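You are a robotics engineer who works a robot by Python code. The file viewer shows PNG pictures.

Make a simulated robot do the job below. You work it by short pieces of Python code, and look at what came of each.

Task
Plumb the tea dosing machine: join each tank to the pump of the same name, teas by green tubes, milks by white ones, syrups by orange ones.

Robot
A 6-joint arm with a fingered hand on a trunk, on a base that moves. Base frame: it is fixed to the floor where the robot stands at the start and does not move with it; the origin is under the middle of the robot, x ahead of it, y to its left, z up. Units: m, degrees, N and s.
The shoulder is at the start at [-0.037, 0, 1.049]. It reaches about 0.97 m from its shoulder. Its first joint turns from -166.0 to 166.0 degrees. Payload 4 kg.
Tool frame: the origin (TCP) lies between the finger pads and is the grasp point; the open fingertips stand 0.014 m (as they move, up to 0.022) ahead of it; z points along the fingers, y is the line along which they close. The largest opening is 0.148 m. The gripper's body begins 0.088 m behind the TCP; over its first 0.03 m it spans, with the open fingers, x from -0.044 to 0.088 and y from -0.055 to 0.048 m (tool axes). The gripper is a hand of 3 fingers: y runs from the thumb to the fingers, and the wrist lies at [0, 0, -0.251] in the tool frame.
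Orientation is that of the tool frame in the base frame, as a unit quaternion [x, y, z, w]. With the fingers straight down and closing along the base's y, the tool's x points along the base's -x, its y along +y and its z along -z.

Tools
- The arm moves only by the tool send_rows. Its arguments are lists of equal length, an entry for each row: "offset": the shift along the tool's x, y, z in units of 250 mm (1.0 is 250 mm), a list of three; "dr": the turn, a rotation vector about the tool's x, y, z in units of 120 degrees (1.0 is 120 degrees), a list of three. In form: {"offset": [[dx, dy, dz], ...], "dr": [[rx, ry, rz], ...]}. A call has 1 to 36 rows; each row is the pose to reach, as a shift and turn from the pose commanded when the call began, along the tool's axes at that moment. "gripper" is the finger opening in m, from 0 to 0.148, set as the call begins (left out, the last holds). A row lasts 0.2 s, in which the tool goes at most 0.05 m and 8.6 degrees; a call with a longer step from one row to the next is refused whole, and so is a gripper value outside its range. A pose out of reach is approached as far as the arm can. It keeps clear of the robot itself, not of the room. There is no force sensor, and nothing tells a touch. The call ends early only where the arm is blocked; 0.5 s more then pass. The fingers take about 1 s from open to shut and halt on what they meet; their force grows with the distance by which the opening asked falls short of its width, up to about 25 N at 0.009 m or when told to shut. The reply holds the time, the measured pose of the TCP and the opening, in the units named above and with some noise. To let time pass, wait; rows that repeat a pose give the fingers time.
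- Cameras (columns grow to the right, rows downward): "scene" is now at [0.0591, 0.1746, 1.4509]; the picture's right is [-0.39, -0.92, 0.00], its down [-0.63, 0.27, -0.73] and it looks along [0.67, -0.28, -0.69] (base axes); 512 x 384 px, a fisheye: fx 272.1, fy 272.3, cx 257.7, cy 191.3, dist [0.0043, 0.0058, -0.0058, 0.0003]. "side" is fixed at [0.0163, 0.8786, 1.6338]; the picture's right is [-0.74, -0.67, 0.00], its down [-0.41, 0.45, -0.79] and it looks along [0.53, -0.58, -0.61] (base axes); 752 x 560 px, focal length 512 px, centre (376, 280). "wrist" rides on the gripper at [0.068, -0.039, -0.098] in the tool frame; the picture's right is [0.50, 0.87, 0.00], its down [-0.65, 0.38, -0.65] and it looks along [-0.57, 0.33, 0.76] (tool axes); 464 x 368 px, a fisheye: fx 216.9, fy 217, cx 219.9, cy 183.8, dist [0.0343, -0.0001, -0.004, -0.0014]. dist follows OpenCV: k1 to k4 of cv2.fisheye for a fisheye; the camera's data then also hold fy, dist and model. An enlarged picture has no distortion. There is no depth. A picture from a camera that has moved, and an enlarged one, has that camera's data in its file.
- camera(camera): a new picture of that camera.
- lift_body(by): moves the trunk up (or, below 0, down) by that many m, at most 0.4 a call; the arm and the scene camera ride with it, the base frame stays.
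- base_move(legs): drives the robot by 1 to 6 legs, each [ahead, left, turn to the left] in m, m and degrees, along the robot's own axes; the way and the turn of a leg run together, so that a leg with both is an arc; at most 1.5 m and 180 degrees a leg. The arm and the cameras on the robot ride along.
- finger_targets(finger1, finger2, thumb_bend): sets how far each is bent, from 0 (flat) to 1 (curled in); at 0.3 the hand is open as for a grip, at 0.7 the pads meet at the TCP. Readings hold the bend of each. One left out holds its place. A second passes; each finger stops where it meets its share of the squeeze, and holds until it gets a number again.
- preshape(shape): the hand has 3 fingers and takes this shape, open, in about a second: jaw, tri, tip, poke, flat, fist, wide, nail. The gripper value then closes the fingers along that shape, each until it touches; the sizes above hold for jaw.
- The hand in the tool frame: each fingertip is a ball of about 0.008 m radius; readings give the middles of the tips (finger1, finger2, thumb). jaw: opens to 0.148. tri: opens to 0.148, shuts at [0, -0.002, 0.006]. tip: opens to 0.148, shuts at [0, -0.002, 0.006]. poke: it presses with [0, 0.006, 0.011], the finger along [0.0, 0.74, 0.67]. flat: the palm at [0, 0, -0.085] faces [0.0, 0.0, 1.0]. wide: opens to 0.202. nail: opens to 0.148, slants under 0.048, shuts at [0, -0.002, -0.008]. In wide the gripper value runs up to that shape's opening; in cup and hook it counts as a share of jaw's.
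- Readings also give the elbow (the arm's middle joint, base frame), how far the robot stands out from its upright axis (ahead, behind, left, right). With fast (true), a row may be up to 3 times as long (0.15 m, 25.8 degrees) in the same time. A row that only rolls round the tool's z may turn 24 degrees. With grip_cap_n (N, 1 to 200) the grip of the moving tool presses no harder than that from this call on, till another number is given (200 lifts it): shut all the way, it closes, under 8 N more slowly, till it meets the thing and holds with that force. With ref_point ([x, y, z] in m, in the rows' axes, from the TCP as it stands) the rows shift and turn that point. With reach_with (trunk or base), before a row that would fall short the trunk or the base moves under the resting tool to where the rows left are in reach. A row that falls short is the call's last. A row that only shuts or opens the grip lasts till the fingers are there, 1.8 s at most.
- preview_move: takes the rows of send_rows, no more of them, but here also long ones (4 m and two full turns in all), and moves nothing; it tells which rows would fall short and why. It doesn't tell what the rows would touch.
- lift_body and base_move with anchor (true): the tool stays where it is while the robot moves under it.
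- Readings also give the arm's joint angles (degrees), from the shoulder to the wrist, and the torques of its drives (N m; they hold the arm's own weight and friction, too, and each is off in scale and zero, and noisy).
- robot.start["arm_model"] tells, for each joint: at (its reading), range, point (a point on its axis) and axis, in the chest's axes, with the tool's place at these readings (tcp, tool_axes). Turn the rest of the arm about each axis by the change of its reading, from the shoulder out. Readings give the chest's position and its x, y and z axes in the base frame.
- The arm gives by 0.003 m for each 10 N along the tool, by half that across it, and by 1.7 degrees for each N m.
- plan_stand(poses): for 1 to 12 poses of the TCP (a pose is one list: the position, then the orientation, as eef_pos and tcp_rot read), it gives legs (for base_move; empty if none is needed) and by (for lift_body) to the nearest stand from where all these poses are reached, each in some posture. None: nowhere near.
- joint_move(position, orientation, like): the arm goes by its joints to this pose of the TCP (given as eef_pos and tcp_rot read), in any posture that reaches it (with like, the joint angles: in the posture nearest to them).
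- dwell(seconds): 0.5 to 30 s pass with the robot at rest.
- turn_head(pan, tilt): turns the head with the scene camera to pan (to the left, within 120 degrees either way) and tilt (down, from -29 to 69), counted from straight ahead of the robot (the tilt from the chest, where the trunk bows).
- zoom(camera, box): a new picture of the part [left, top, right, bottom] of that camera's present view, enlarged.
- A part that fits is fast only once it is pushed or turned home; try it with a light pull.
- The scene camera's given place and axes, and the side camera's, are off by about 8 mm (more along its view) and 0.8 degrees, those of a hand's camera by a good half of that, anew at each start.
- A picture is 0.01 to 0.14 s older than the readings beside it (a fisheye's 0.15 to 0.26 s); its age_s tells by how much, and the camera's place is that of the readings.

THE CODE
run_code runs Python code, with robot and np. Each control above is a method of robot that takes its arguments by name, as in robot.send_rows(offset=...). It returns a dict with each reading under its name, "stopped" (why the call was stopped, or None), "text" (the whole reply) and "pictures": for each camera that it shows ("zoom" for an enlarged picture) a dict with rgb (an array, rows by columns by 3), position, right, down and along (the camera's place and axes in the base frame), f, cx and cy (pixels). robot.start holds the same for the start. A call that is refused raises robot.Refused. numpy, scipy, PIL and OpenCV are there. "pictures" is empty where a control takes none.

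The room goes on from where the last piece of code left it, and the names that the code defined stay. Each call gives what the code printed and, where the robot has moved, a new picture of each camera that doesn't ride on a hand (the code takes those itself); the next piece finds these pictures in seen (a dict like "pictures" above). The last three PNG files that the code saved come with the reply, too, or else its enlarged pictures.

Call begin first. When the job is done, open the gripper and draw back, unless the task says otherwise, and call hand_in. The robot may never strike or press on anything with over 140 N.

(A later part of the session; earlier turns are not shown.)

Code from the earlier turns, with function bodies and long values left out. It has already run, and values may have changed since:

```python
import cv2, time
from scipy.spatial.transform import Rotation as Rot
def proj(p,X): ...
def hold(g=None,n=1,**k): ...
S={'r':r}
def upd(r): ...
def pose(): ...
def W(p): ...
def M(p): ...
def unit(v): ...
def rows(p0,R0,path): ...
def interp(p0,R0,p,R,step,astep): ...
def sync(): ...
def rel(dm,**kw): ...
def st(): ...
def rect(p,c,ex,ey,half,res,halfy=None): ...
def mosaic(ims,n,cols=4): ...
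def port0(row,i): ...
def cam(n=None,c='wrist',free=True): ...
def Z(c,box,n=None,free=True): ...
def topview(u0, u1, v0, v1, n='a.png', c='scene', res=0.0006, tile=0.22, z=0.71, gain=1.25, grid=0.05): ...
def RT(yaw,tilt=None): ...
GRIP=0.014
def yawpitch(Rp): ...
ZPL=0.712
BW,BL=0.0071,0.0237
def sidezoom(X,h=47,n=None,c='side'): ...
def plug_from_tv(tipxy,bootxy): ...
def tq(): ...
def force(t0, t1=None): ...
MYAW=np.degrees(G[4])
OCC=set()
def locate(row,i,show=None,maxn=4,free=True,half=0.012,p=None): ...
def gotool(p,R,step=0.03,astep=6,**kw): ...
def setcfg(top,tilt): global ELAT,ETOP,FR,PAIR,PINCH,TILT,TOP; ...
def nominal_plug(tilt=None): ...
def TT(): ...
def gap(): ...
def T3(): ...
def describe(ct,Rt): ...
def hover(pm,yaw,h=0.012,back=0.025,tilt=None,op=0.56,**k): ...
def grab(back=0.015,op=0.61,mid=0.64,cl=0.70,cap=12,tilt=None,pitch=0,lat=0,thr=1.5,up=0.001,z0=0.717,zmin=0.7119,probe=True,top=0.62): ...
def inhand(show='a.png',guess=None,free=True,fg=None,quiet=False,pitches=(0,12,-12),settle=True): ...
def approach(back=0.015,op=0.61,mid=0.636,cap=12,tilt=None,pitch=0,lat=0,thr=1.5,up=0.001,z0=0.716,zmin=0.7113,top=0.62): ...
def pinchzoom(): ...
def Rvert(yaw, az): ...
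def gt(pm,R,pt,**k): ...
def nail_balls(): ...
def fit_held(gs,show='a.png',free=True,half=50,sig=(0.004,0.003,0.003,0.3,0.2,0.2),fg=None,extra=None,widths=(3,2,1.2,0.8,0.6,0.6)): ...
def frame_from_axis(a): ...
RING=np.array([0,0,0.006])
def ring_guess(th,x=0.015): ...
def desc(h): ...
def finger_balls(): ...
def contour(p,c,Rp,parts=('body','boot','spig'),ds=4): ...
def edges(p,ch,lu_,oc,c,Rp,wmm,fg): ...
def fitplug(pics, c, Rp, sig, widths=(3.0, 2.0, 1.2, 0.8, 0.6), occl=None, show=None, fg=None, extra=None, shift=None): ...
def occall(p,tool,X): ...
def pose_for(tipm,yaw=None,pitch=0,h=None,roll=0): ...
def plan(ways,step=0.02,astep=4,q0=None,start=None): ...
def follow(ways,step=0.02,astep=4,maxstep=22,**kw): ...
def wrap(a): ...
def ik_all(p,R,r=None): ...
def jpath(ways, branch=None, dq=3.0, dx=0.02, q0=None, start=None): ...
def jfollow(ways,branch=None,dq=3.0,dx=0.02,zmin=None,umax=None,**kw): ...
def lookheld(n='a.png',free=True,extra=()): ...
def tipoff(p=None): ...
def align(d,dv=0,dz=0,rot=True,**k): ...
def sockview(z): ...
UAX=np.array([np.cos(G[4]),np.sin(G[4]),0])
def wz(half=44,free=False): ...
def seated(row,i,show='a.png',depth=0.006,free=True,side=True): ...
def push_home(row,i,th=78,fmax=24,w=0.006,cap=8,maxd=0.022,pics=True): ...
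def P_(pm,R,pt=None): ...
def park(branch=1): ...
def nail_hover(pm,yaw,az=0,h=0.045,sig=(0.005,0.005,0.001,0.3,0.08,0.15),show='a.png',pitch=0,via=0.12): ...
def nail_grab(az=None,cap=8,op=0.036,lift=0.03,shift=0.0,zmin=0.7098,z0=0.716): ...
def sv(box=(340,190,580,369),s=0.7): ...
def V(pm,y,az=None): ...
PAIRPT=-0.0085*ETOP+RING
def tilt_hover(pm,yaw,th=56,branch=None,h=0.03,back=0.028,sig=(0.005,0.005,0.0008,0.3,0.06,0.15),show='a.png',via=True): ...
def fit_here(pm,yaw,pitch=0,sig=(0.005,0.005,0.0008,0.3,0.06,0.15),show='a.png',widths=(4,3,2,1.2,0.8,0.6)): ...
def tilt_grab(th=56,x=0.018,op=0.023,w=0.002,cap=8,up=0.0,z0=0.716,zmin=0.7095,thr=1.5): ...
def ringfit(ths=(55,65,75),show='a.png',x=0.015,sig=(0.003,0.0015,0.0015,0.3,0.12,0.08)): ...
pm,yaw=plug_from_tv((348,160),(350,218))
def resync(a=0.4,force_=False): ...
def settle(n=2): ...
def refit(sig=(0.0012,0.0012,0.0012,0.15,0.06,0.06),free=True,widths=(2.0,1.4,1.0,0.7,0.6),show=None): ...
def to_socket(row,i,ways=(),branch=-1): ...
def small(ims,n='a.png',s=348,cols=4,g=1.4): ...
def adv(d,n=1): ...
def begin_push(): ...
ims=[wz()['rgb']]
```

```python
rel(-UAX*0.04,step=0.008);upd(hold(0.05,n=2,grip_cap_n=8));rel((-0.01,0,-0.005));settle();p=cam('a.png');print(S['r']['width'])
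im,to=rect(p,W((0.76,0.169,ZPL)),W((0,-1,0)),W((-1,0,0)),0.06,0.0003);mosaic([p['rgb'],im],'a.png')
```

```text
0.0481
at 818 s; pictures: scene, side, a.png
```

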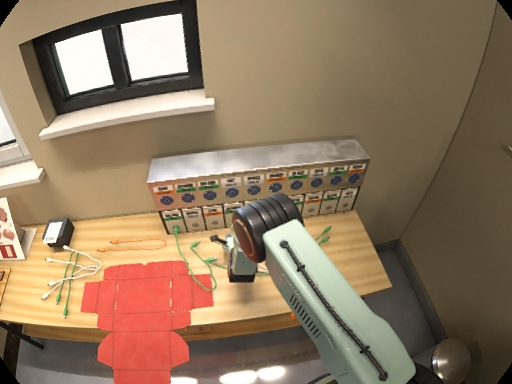

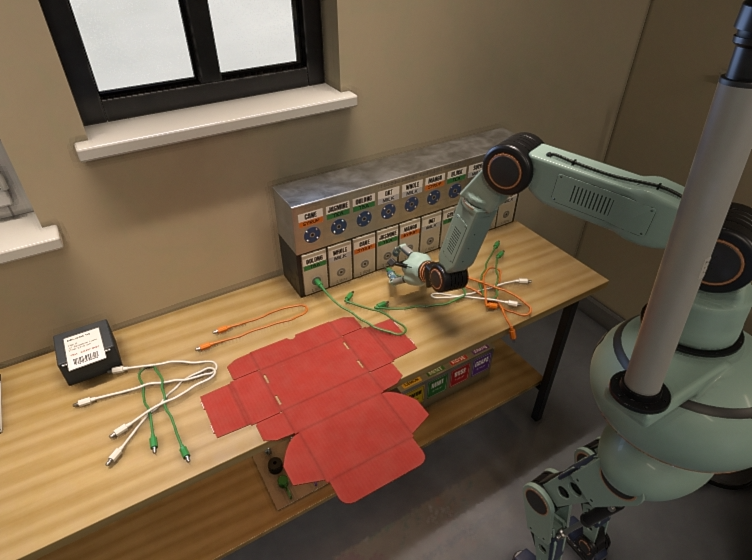

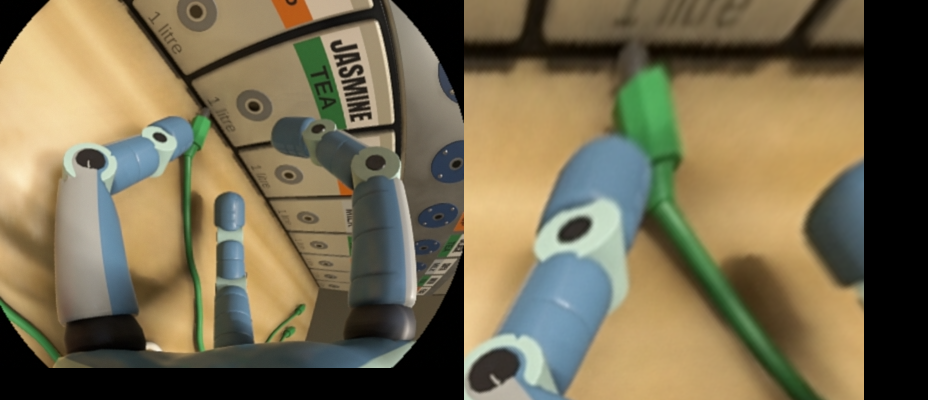

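```python
pm=np.array([0.777,0.1745,ZPL]);yaw=11
upd(hold(0.036,n=2));gt(pm+[-0.014,-0.002,0.014],RT(yaw,58),PAIRPT,step=0.01,astep=3);settle();fit_here(pm,yaw);ims=S['ims']
if S['info']['inl']>60:
    tilt_grab(th=58,thr=2.5);rel((-0.003,0,0.008),step=0.003);rel((-0.02,0,0.02),step=0.01);ringfit();ims+=S['ims']
    if S['info']['inl']>50: to_socket('T',3);ims+=S['ims'][1:]
mosaic(ims,'a.png')
```

```text
plug [0.7766 0.1737 0.7123] [10.9 -0.5] {'x': [-0.5, -0.7, 0.3, -6.4, 0.5, -0.1], 'inl': 132, 'n': 134, 'mad': 0.088}
[(0.7146, 0.3), (0.7139, 0.2), (0.7132, 2.6)] shut [2.2 0.1 0.4] 0.0098 [[-5.9, -13.9, 5.8], [-7.1, 12.5, 5.8], [5.7, -0.1, 5.0]] 26.5
eff tilt 63.5 side 0.2 tip [ 4.3  2.6 35.1] fingers [[-16.9, -12.7, 2.9], [-17.8, 12.7, 2.2], [-14.1, 0.5, 12.5]] {'x': [-0.2, 0.0, -1.8, 43.9, -10.8, 4.6], 'inl': 75, 'n': 86, 'mad': 0.069} 0.0092
t 835.7 M [0.7479 0.169  0.7637] q [-19.3, 73.5, 0.0, 87.9, 23.9, -51.0, 51.8] w 0.0093 err [-0.1   0.01 -0.01] [-0.14  0.07 -0.03]
refit eff tilt 64.7 side -0.4 tip [ 3.7  2.5 35.4] fingers [[-16.9, -12.8, 2.9], [-18.0, 12.6, 2.2], [-14.4, 0.4, 12.5]] 73 85 0.057 25.4
sockets ['T3'] off [ 0.2  0.4 -0.1] res 0.0
refit eff tilt 63.7 side 0.9 tip [ 4.2  2.4 35.5] fingers [[-18.2, -13.0, 2.7], [-17.7, 11.9, 2.4], [-14.5, -0.1, 13.8]] 72 85 0.074 24.9
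sockets ['T3', 'T2'] off [-0.4  0.9  0.3] res 0.2
tipoff [-10.3  -0.3  -0.3]
at 837 s; pictures: scene, side, a.png
```

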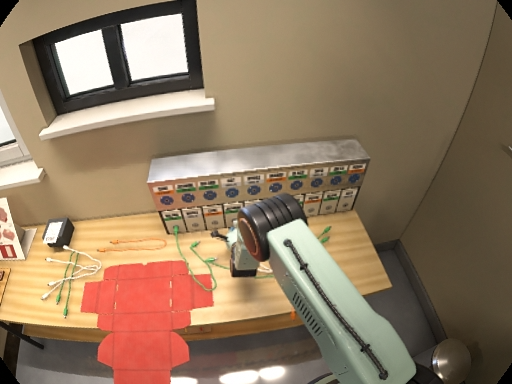

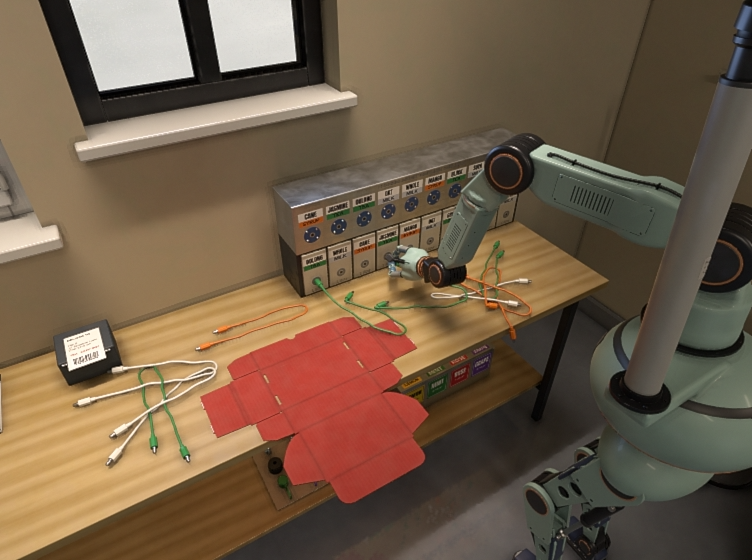

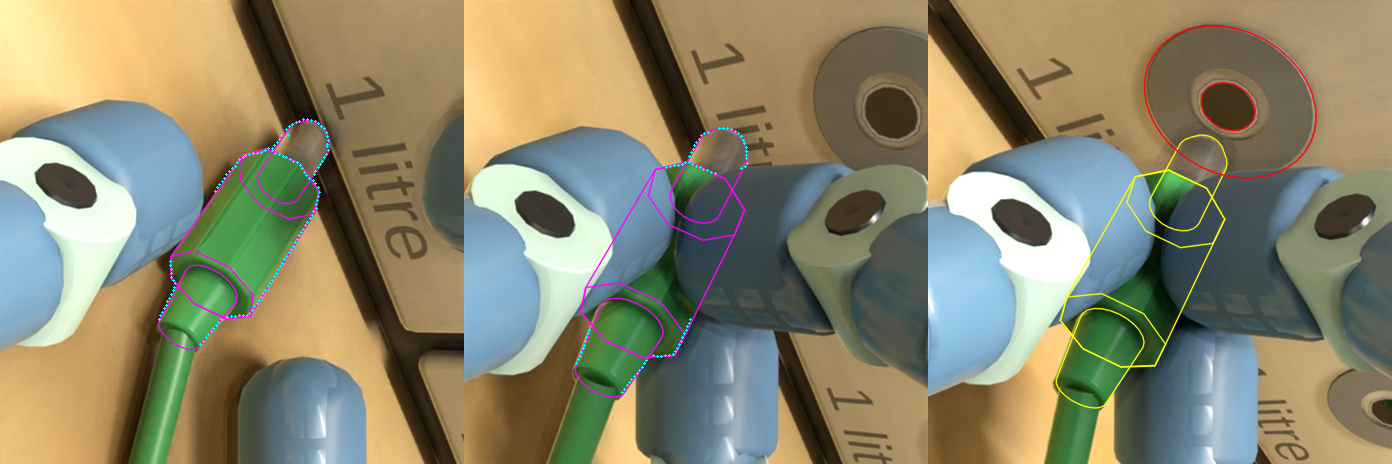

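```python
def start_in(maxd=0.018,fmax=10.5,pics=True):
    align(0.003,rot=False);begin_push();ims=[wz()['rgb']];fm=0
    while S['tot']<maxd-1e-6:
        F=adv(0.002);fm=max(fm,-F[0])
        if S['tot']>0.0075 and pics: ims.append(wz()['rgb'])
        if -F[0]>fmax or (fm>4 and -F[0]<fm-2.5): break
    print(S['log'],T3());return ims
def let_go():
    F=force(S['t0']);rel(UAX*max(-0.006,F[0]*0.00035),step=0.003);upd(hold(0.022,n=3));rel(-UAX*0.012,step=0.004);upd(hold(0.036,n=2));rel(-UAX*0.006,step=0.004);settle(2)
ims=start_in();let_go();seated('T',3,None,depth=0.008,side=False);small(ims+S['ims'])
```

```text
[(2, 0.7, -0.1, 0.1, 0.1), (4, 3.5, -1.4, -0.0, 0.8), (6, 5.2, -0.7, -0.2, 0.4), (8, 7.9, -5.4, -1.0, 2.0), (10, 8.9, -5.5, -0.6, 1.1), (12, 11.0, -5.5, -0.4, 1.1), (14, 11.1, -7.4, -1.4, 1.6), (16, 13.4, -10.4, -1.2, 2.2), (18, 13.6, -12.1, -0.9, 1.9)] [[-7.8, -12.3, 6.2], [-6.7, 12.3, 5.0], [5.1, 0.4, 3.8]]
body front to face 3.9 mm v,z [ 0.3 -0.2] [-0.2  0.8] {'x': [4.1, 0.3, -0.4, 1.0, -0.8, 0.0], 'inl': 123, 'n': 146, 'mad': 0.08}
at 851 s; pictures: scene, side, a.png
```

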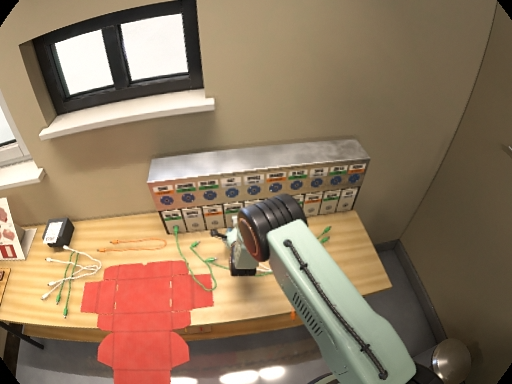

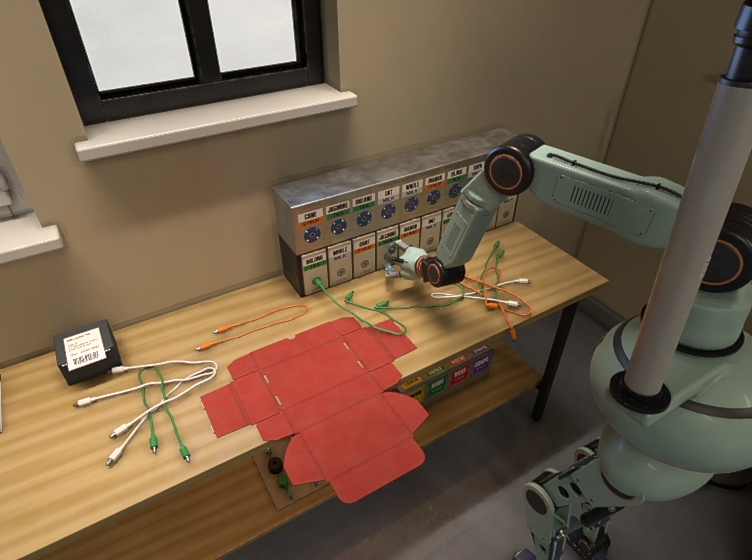

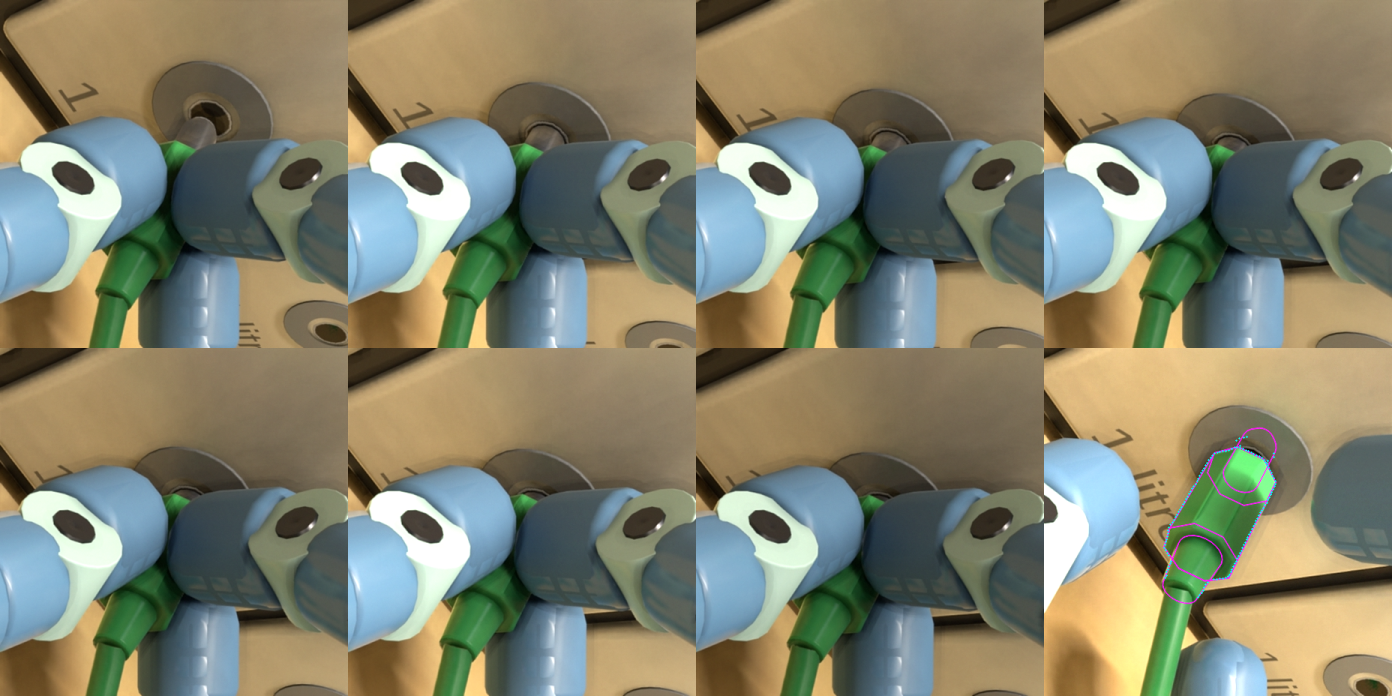

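```python
def push_home(row,i,th=76,fmax=22,w=0.007,cap=8,maxd=0.022):
    c,Rq=S['tp'];a=Rq[:,0];R=RT(MYAW,th);Xr=c-(BL+0.0105)*a
    upd(hold(0.026,n=2,grip_cap_n=cap));gotool(Xr-W(UAX)*0.004-R@RING,R,step=0.006,astep=3);gotool(Xr-R@RING,R,step=0.004);upd(hold(w,n=3));begin_push();ims=[wz()['rgb']]
    while S['tot']<maxd:
        F=adv(0.002)
        if F[0]<-fmax: break
    print(S['log']);ims.append(wz()['rgb'])
    rel(UAX*max(-0.012,F[0]*0.0004),step=0.004);upd(hold(0.024,n=3));rel(-UAX*0.008,step=0.005);upd(hold(0.04,n=2));return ims
def verify(row,i,th=52):
    X=port0(row,i);R=RT(MYAW,th);upd(hold(0.04,n=1));gt(X-UAX*0.042+[0,0,0.004],R,RING,step=0.008,astep=3);settle(2);return seated(row,i,None,depth=0.003,side=False)
ims=push_home('T',3);verify('T',3);small(ims+S['ims'],s=464);st()
```

```text
[(2, 2.2, -4.3, -0.9, 0.5), (4, 2.4, -8.4, -1.5, 2.2), (6, 2.9, -8.3, -1.0, 1.9), (8, 4.7, -13.4, -1.5, 4.8), (10, 5.7, -15.5, -1.2, 5.5), (12, 5.3, -15.8, -1.0, 6.4), (14, 7.3, -20.6, -0.9, 8.1), (16, 7.1, -22.2, -0.5, 7.9)]
body front to face 2.3 mm v,z [0.3 0.3] [4.3 6.7] {'x': [-1.1, -0.8, -1.3, 5.3, -6.5, 4.9], 'inl': 122, 'n': 163, 'mad': 0.097}
t 869.1 M [0.7572 0.1692 0.7598] q [-18.2, 70.0, 0.0, 85.0, 28.4, -33.7, 46.1] w 0.04 err [ 0.21  0.42 -0.43] [0.01 0.04 0.14]
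at 869 s; pictures: scene, side, a.png
```

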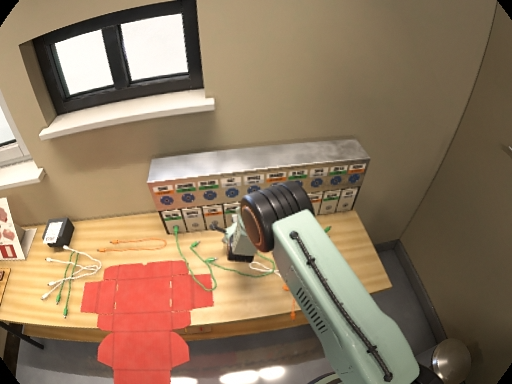

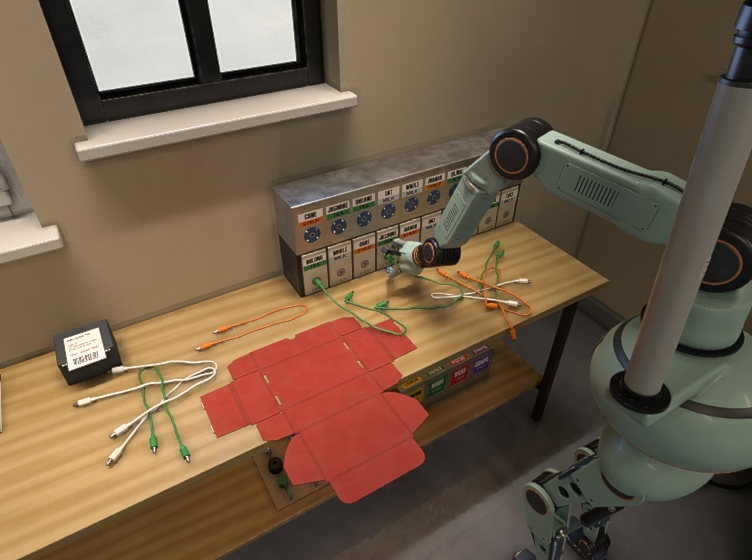

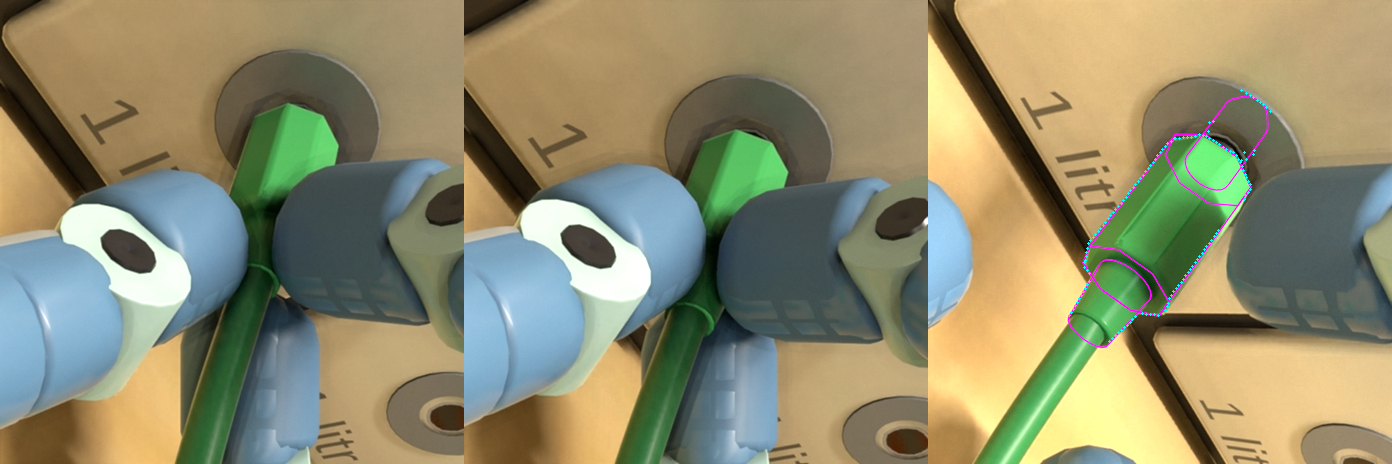

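```python
def adv(d,n=1,comp=0.0):
    F=S.get('F',np.zeros(3));lat=np.array([0,F[1],F[2]]);lat=np.sign(lat)*np.clip(np.abs(lat)-0.7,0,4)*comp
    rel(UAX*d+lat,step=0.003);upd(hold(n=n));S['tot']+=d;F=S['F']=force(S['t0']);S['log'].append((round(S['tot']*1000),round(float((M(pose()[0])-S['u0'])@UAX)*1000,1),round(float(F[0]),1),round(float(F[1]),1),round(float(F[2]),1)));return F
def begin_push(): upd(hold(n=1));S['t0']=tq();S['u0']=M(pose()[0]);S['tot']=0;S['log']=[];S['F']=np.zeros(3)
def push_home(row,i,th=78,fmax=24,x=0.021,cap=15,maxd=0.022):
    c,Rq=S['tp'];R=RT(MYAW,th);X=W(port0(row,i));U=W(UAX);Xr=c-x*U;Xr=Xr+0.5*((X-Xr)-U*((X-Xr)@U))
    upd(hold(0.028,n=2,grip_cap_n=cap));gotool(Xr-U*0.012-R@RING,R,step=0.006,astep=3);gotool(Xr-R@RING,R,step=0.004);begin_push();upd(hold(0.0,n=1));upd(hold(n=2));S['F']=force(S['t0']);print(S['F'].round(1),T3())
    adv(0,comp=0.0004);ims=[wz()['rgb']]
    while S['tot']<maxd:
        F=adv(0.002,comp=0.0004)
        if F[0]<-fmax: break
    print(S['log'],T3());ims.append(wz()['rgb'])
    rel(UAX*max(-0.012,F[0]*0.0004),step=0.004);upd(hold(0.024,n=3));rel(-UAX*0.012,step=0.005);upd(hold(0.04,n=2));return ims
ims=push_home('T',3);verify('T',3);small(ims+S['ims'],s=464);st()
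```

```text
[ 1.  -0.1  1.6] [[-6.2, -10.7, 5.2], [-5.7, 10.0, 5.2], [13.5, -1.0, 5.0]]
[(0, -0.3, 1.8, 0.0, 1.5), (2, 0.0, -0.6, 0.1, -0.8), (4, 0.4, -7.1, -0.8, 0.3), (6, 0.9, -11.0, -0.6, 0.7), (8, 3.9, -9.8, -0.4, 1.4), (10, 5.6, -11.5, -0.7, 0.6), (12, 5.9, -14.0, -0.4, 1.1), (14, 5.8, -18.5, -0.2, 0.7), (16, 6.5, -20.5, -0.1, 0.9), (18, 7.6, -25.6, -1.7, 2.4)] [[-7.4, -10.2, 5.0], [-5.7, 10.0, 5.2], [11.3, -0.2, 4.9]]
body front to face -0.5 mm v,z [0.1 0.2] [-1.6 -2.2] {'x': [1.6, 0.5, 0.8, 5.0, 2.2, -1.4], 'inl': 106, 'n': 137, 'mad': 0.099}
t 890.0 M [0.7564 0.1691 0.7599] q [-18.1, 70.0, 0.0, 85.1, 27.9, -33.9, 46.7] w 0.0395 err [-0.58  0.29 -0.33] [ 0.25 -0.03 -0.  ]
at 890 s; pictures: scene, side, a.png
```

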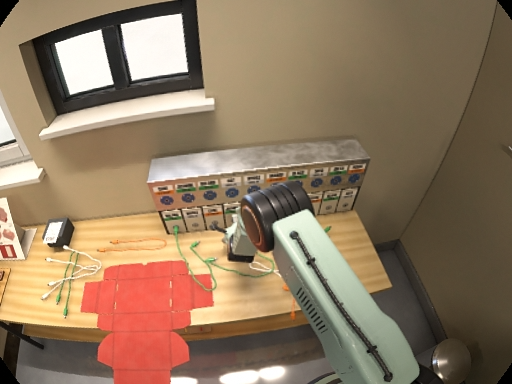

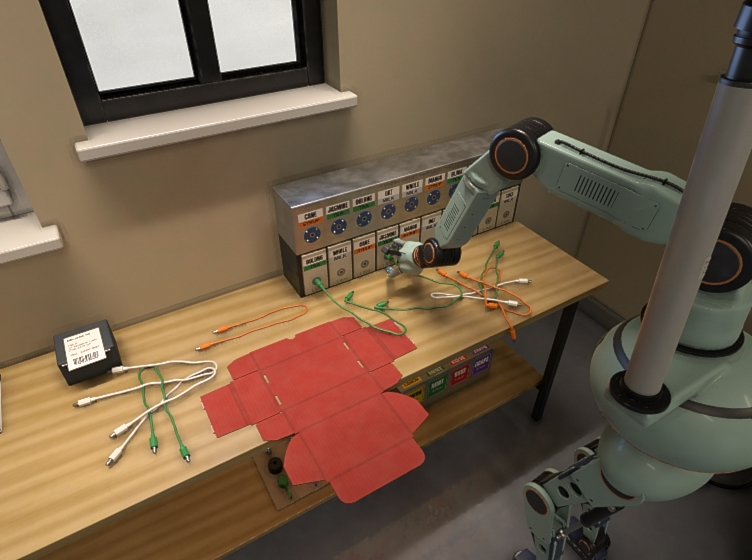

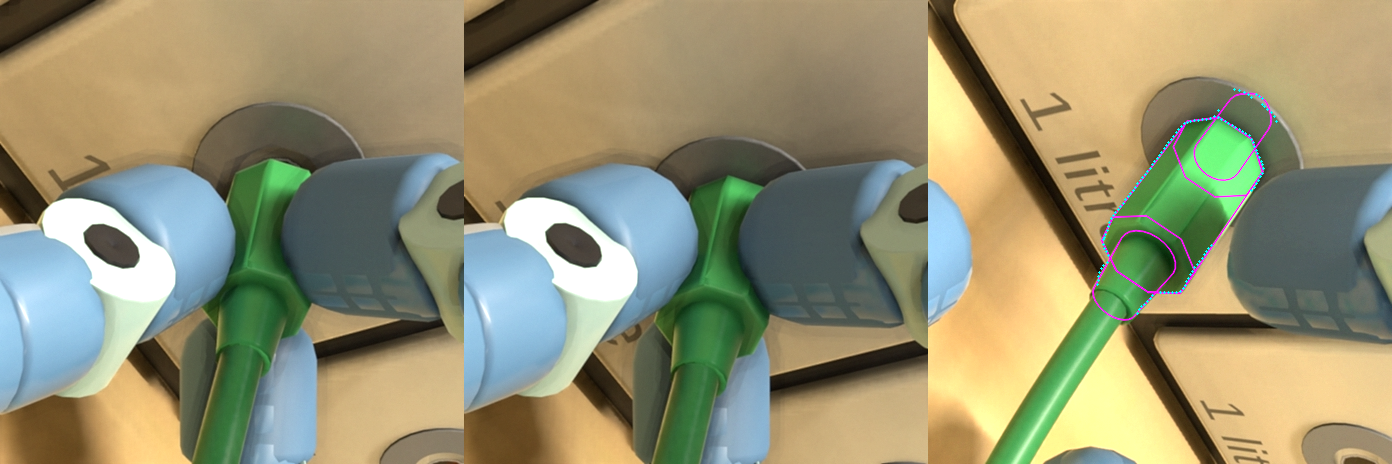

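```python
OCC.add(('T',3));PARTS=[('body','boot','spig')]
_contour=contour
def contour(p,c,Rp,parts=None,ds=4): return _contour(p,c,Rp,parts or PARTS[0],ds)
_seated=seated
def seated(*a,**k):
    PARTS[0]=('body','boot')
    try: return _seated(*a,**k)
    finally: PARTS[0]=('body','boot','spig')
def away(up=0.10,back=0.03):
    p,R=S['cmd'];jfollow([(p+W((-back*0.3,0,up*0.4)),R),(p+W((-back,0,up)),R)],None,dq=3.5,dx=0.025)
def park(): jfollow([P_((0.56,-0.05,1.0),RT(0,30)),P_((0.45,-0.33,1.05),RT(0,5))],[None,1],dq=4.5,dx=0.04);settle()
away();park();topview(0.36,0.83,-0.30,0.45,res=0.0007);
```

```text
Traceback (most recent call last):
  File "code89", line 13, in <module>
    away();park();topview(0.36,0.83,-0.30,0.45,res=0.0007);
           ~~~~^^
  File "code89", line 12, in park
    def park(): jfollow([P_((0.56,-0.05,1.0),RT(0,30)),P_((0.45,-0.33,1.05),RT(0,5))],[None,1],dq=4.5,dx=0.04);settle()
                ~~~~~~~^^^^^^^^^^^^^^^^^^^^^^^^^^^^^^^^^^^^^^^^^^^^^^^^^^^^^^^^^^^^^^^^^^^^^^^^^^^^^^^^^^^^^^^
  File "code64", line 31, in jfollow
    r=run_path(path,**kw);d=np.abs(np.array(S['r']['joint angles'])-Q[-1]).max()
  File "code8", line 49, in run_path
    r=upd(robot.send_rows(**k)); S['cmd']=ch[-1]; i+=len(ch)
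          ~~~~~~~~~~~~~~~^^^^^
Refused: row 21 steps farther than a row can; nothing moved
at 892 s; pictures: scene, side
```

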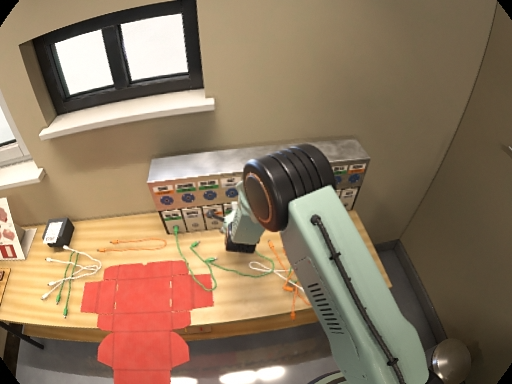

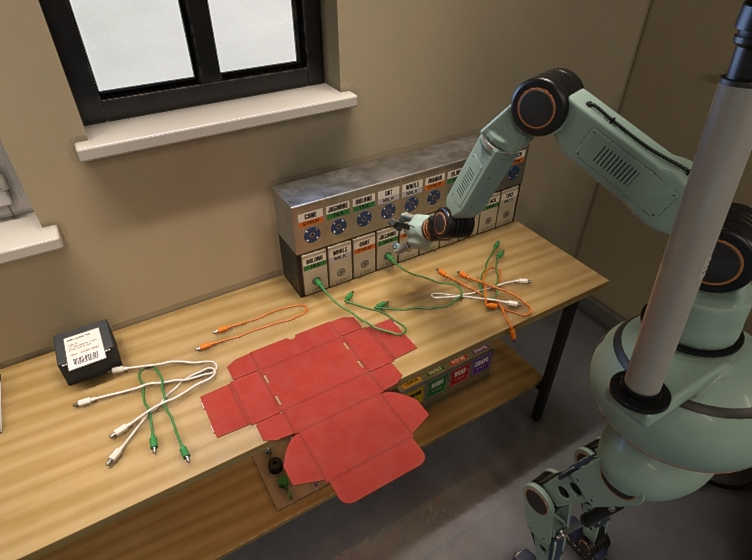

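```python
import inspect, time
def run_path(path,g=None,**kw):
    pp=[];prev=S['cmd']
    for pr in path:
        pp+=interp(prev[0],prev[1],pr[0],pr[1],0.048,8.3);prev=pr
    path=pp;i=0
    while i<len(path):
        p0,R0=S['cmd']; ch=[]
        for pr in path[i:i+36]:
            if ch and np.degrees(Rot.from_matrix(R0.T@pr[1]).magnitude())>110: break
            ch.append(pr)
        off,dr=rows(p0,R0,ch);k=dict(offset=off,dr=dr,**kw)
        if g is not None and i==0:k['gripper']=g
        r=upd(robot.send_rows(**k)); S['cmd']=ch[-1]; i+=len(ch)
        if r.get('stopped'): print(r['text']); sync(); return r
    return r
def park(): jfollow([P_((0.56,-0.05,1.0),RT(0,30)),P_((0.45,-0.33,1.05),RT(0,5))],[None,1],dq=3.8,dx=0.035);settle()
park();st()
topview(0.36,0.83,-0.30,0.45,res=0.0007);
```

```text
t 897.6 M [ 0.4499 -0.3289  1.0546] q [42.8, 21.8, 0.0, 101.8, 8.4, 49.7, 11.9] w 0.0398 err [ 0.25  0.66 -0.83] [-0.04  0.14  0.09]
at 898 s; pictures: scene, side, a.png
```

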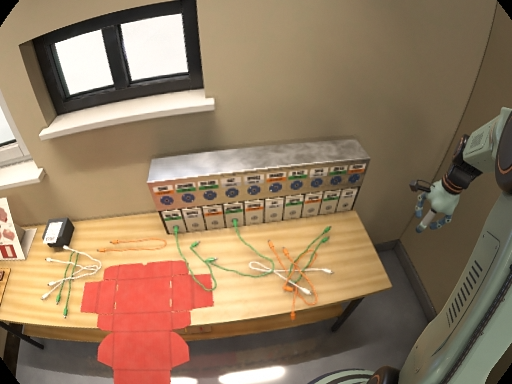

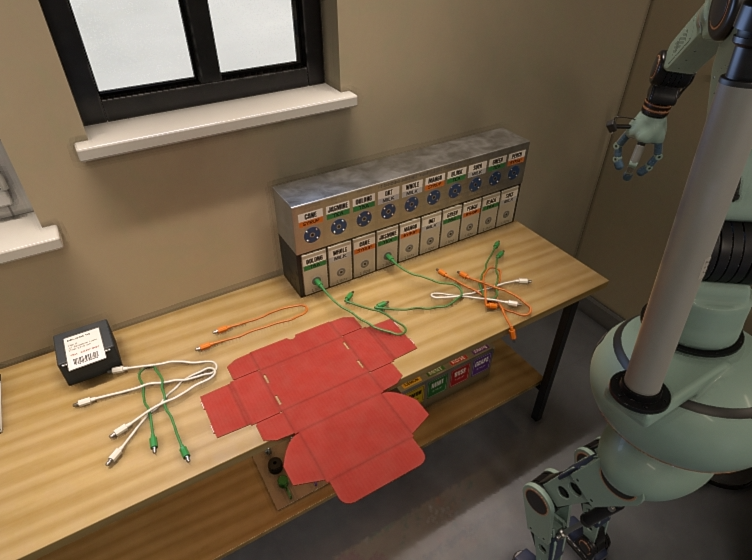

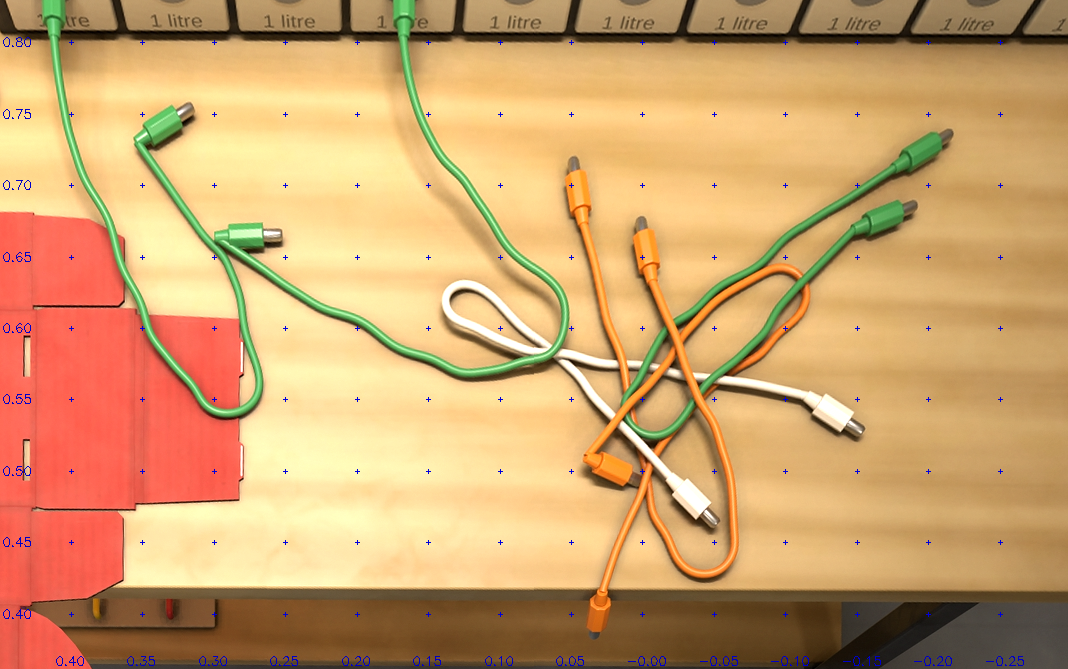

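```python
setcfg(0,50)
pm,yaw=plug_from_tv((573,158),(583,222));print(pm,yaw)
tilt_hover(pm,yaw,th=56,branch=-1);st()
```

```text
[0.6926 0.0447 0.712 ] 8.880659150520263
plug [0.6909 0.0454 0.7122] [ 8.1 -2.3] {'x': [-1.6, 0.9, 0.2, -12.1, 2.4, -0.5], 'inl': 112, 'n': 127, 'mad': 0.054}
t 905.3 M [0.6843 0.0418 0.7523] q [-1.5, 67.8, 0.0, 105.2, -7.3, -53.7, 60.1] w 0.0498 err [ 0.31 -1.56 -0.1 ] [-0.05  0.14 -0.01]
at 905 s; pictures: scene, side, a.png
```

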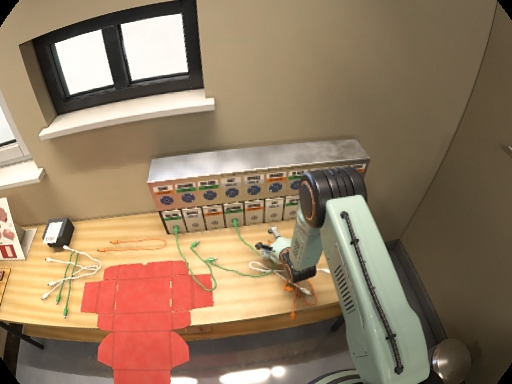

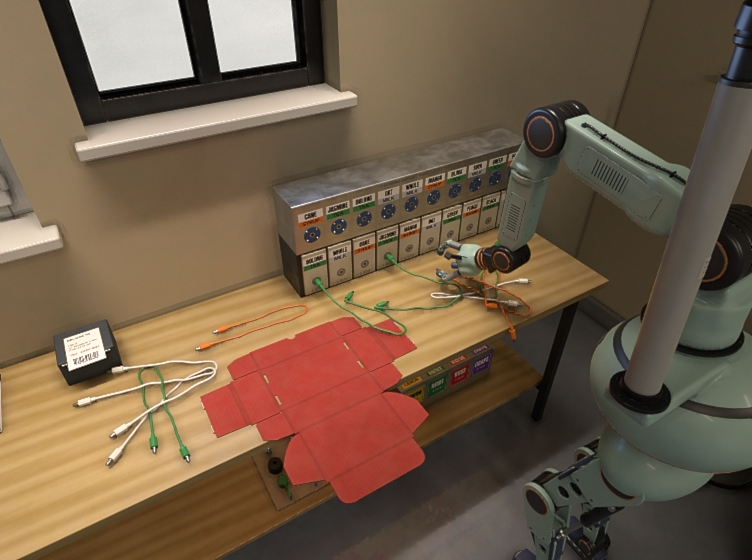

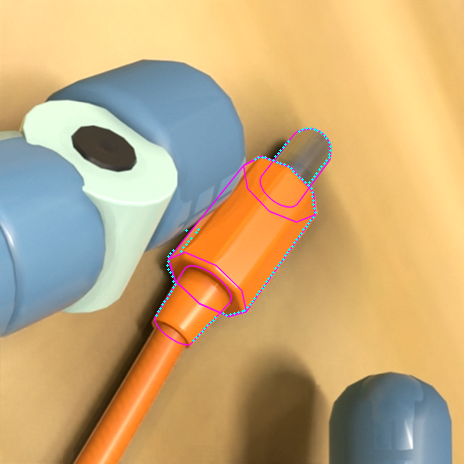

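```python
tilt_grab(th=57,thr=2.0);rel((0,0,0.008),step=0.003);rel((0.005,0,0.025),step=0.006);h=ringfit();print(gap(),T3())
```

```text
[(0.7153, 0.7), (0.7146, 1.1), (0.7139, 2.2)] shut [-0.9 -0.   0.5] 0.0155 [[-3.5, -11.5, 4.2], [-6.7, 12.1, 4.6], [6.5, -0.7, 2.7]] 23.8
eff tilt 61.1 side 5.3 tip [ 8.   1.2 31.4] fingers [[-16.0, -11.4, 2.2], [-15.7, 11.3, 0.3], [-10.4, -0.3, 14.9]] {'x': [-2.1, 0.2, -1.1, -0.7, -3.9, 5.3], 'inl': 43, 'n': 103, 'mad': 0.233} 0.0128
22.8 [[-4.4, -11.2, 5.2], [-7.0, 11.5, 4.6], [8.9, 0.4, 3.1]]
at 917 s; pictures: scene, side, a.png
```

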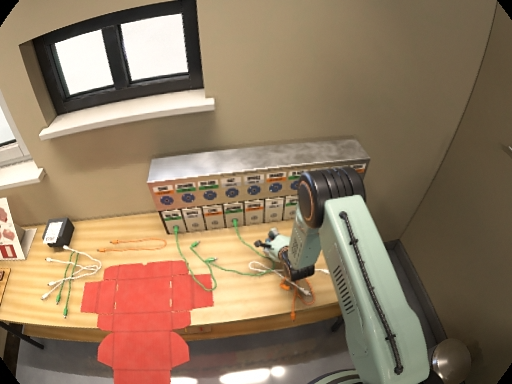

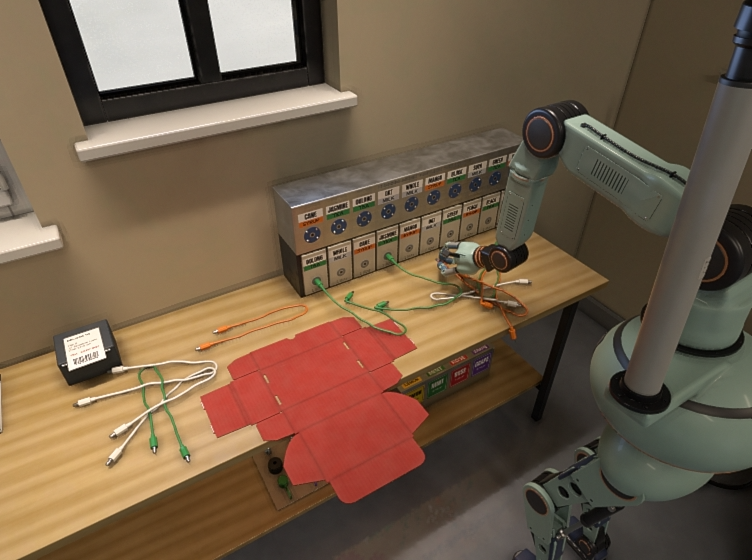

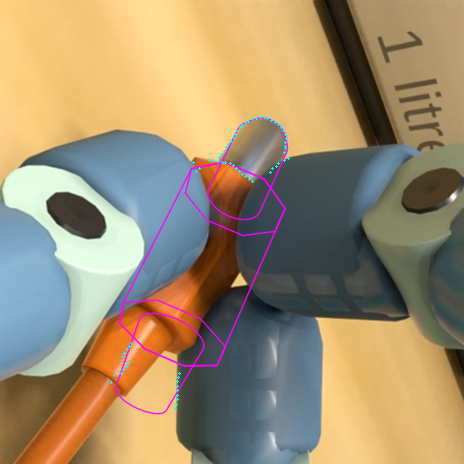

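```python
h=ringfit(ths=(35,45,55),sig=(0.004,0.003,0.003,0.4,0.2,0.15),show=None);ims=S['ims']
zs=sidezoom(pose()[0],24);mosaic(ims+[zs['rgb'][48:512,144:608]],'a.png');print(gap(),T3())
```

```text
eff tilt 54.9 side 3.9 tip [10.6  3.6 29.5] fingers [[-15.7, -11.3, 1.4], [-16.2, 11.4, -0.4], [-9.0, -0.2, 13.5]] {'x': [-2.0, 0.1, -0.5, 14.8, 0.4, 3.9], 'inl': 27, 'n': 113, 'mad': 0.336} 0.0128
22.8 [[-4.4, -11.2, 5.2], [-7.0, 11.5, 4.6], [8.9, 0.4, 3.1]]
at 918 s; pictures: scene, side, a.png
```

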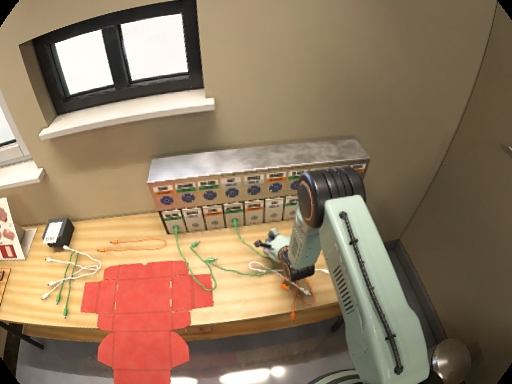

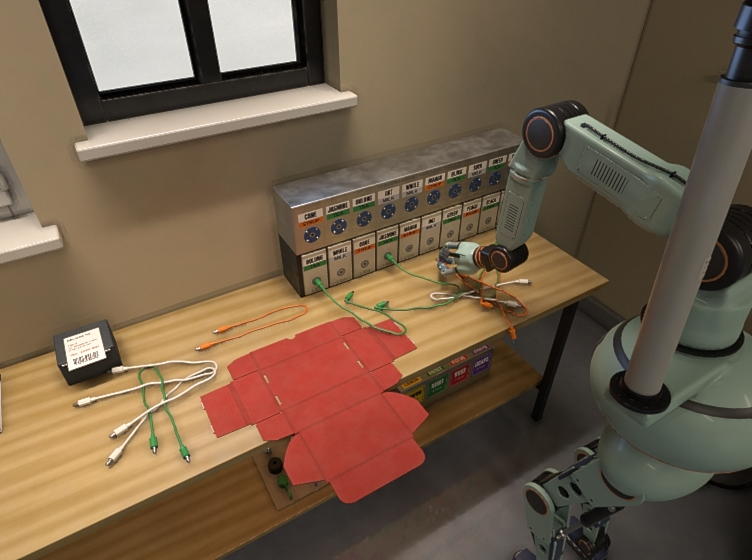

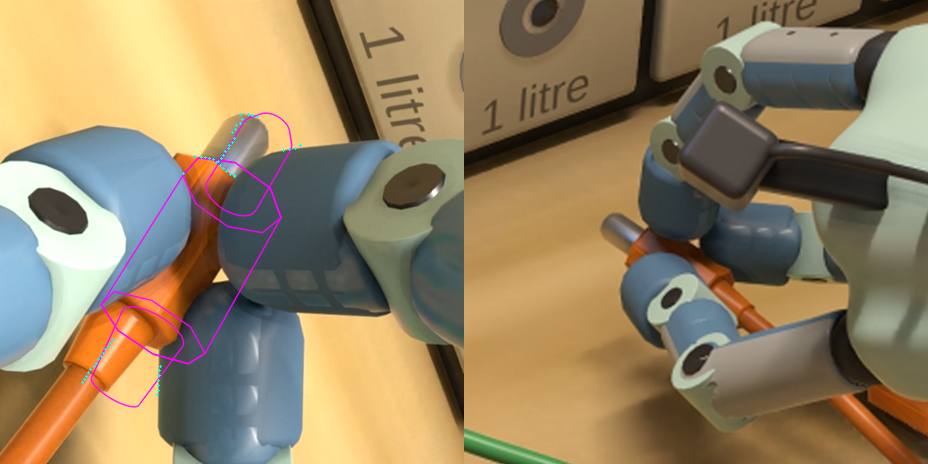

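```python
for x in (0.008,0.012):
    h=ringfit(ths=(70,78,86),x=x,sig=(0.004,0.003,0.003,0.4,0.2,0.15),show=None)
    if x==0.008: ims=S['ims'];h0=h
mosaic(ims+S['ims'],'a.png')
```

```text
eff tilt 73.0 side 0.8 tip [-0.2 -0.9 28.6] fingers [[-9.8, -11.5, 3.3], [-10.9, 11.2, 1.0], [-7.8, 0.1, 16.6]] {'x': [-0.8, 0.1, -1.9, 14.4, 3.1, 0.4], 'inl': 30, 'n': 81, 'mad': 0.179} 0.0128
eff tilt 61.8 side 4.6 tip [ 7.7  1.5 32. ] fingers [[-16.4, -11.4, 2.3], [-16.4, 11.3, 0.3], [-11.1, -0.2, 15.0]] {'x': [1.5, 0.2, -0.9, 20.8, -7.2, 6.1], 'inl': 44, 'n': 100, 'mad': 0.202} 0.0128
at 919 s; pictures: scene, side, a.png
```

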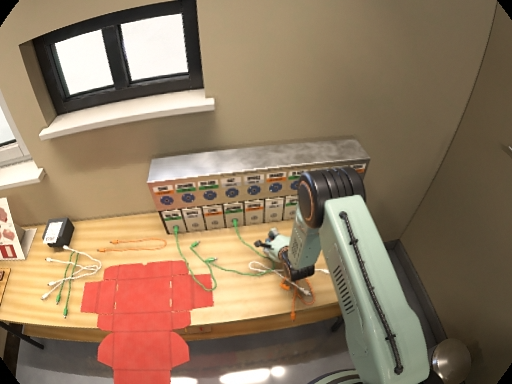

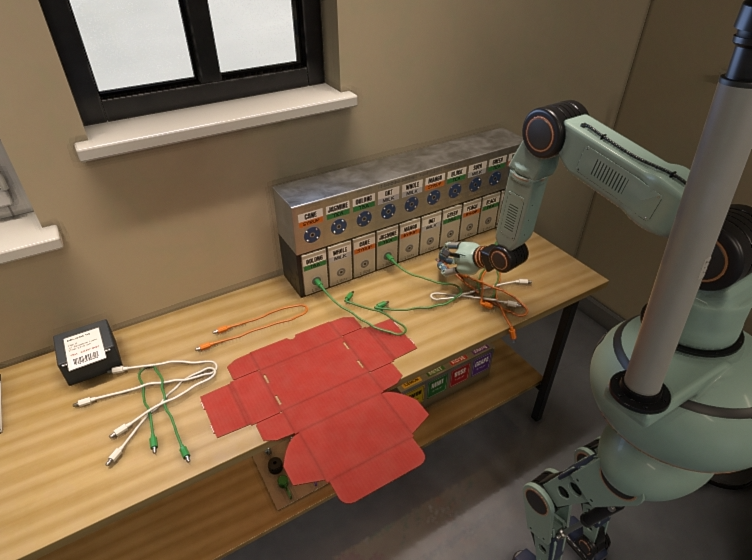

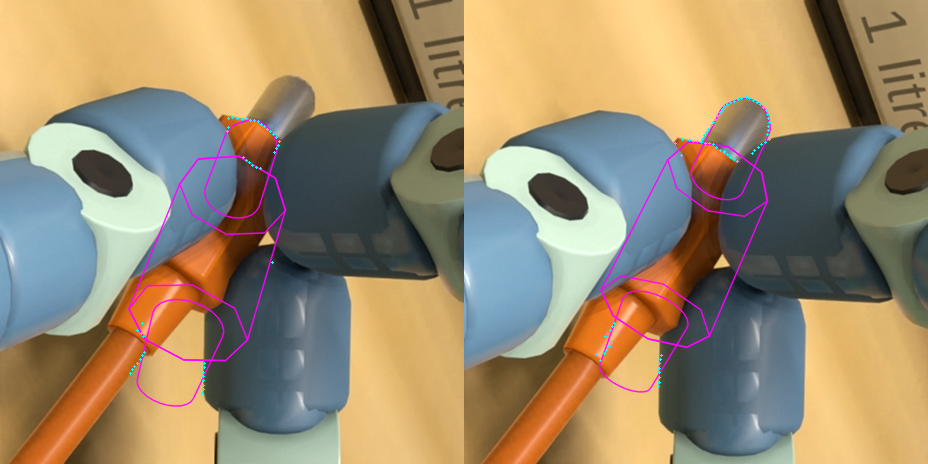

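```python
def ringfit(ths=(58,70,80),show='a.png',x=0.015,sig=(0.003,0.0015,0.002,0.3,0.12,0.08),dzs=(0.0,0.004)):
    upd(hold(n=2));gs=[]
    for t in ths:
        Rn=nominal_plug(t)[1];a=Rn[:,0];up=np.cross(a,unit(np.cross(np.cross(a,ELAT),a)))
        for dz in dzs: gs.append((TT()[PAIR].mean(0)+(x+0.003)*a-dz*up,Rn))
    def ex(ct,Rt):
        a=Rt[:,0];l=unit(np.cross(np.cross(a,ELAT),a));return [(TT()[PAIR].mean(0)-ct)@l/0.0006]
    h=fit_held(gs,show,half=42,sig=sig,extra=ex);S['h']=h;print(desc(h),S['info'],S['r']['width']);return h
t=time.time();h=ringfit(x=0.012,dzs=(0.004,0.006));print(time.time()-t)
```

```text
eff tilt 53.8 side 2.1 tip [ 7.1  2.7 34.1] fingers [[-17.0, -11.3, 7.5], [-18.2, 11.4, 5.8], [-10.4, 0.1, 19.5]] {'x': [3.1, 0.0, -2.4, 9.6, -4.0, 2.5], 'inl': 77, 'n': 97, 'mad': 0.076} 0.0128
7.26514458656311
at 919 s; pictures: scene, side, a.png
```

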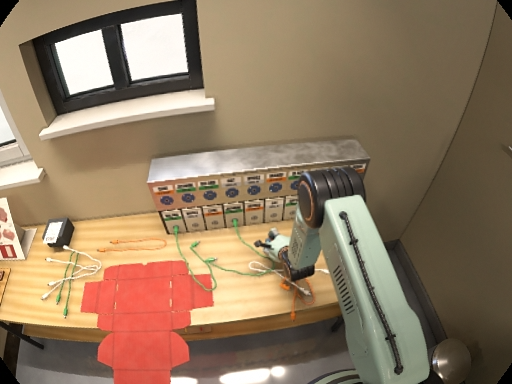

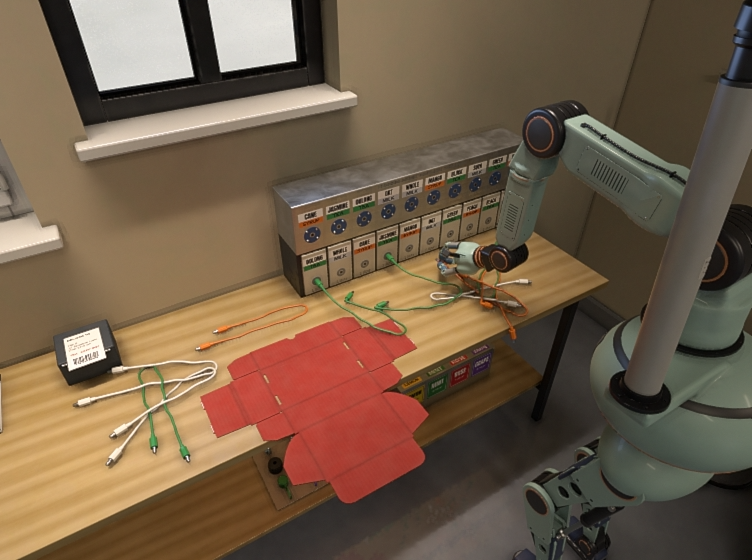

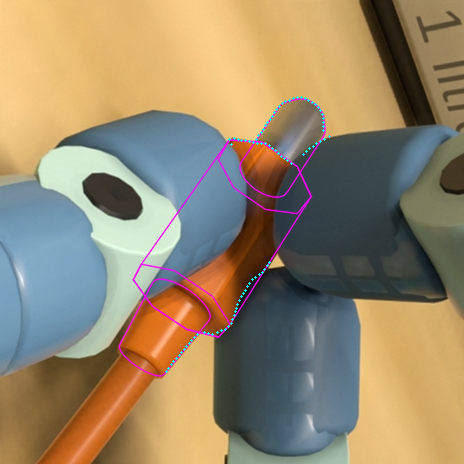

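```python
def held_world():
    pp,RR=pose();ct,Rt=S['h'];return M(pp+RR@(ct-GRIP*Rt[:,0])),yawpitch(RR@Rt)
c,yp=held_world();print(c,yp)
rel((0.012,0.018,-(c[2]-0.722)),step=0.004);upd(hold(n=1));c,yp=held_world();print(c,gap())
rel((0.004,0.004,-(c[2]-0.7125)),step=0.003);upd(hold(n=1));c,yp=held_world()
upd(hold(0.022,n=2));upd(hold(0.036,n=2));rel((0,0,0.02),step=0.006);upd(hold(0.05,n=2));c[2]=ZPL
fit_here(c,yp[0]);
```

```text
[0.6971 0.0447 0.7445] (np.float64(10.029721099493255), np.float64(3.3873462371108376))
[0.7086 0.0637 0.7217] 12.7
plug [0.7069 0.0667 0.7129] [  5.5 -12.9] {'x': [-6.8, 0.1, 1.0, 12.5, 9.2, -10.2], 'inl': 63, 'n': 134, 'mad': 0.166}
at 929 s; pictures: scene, side, a.png
```

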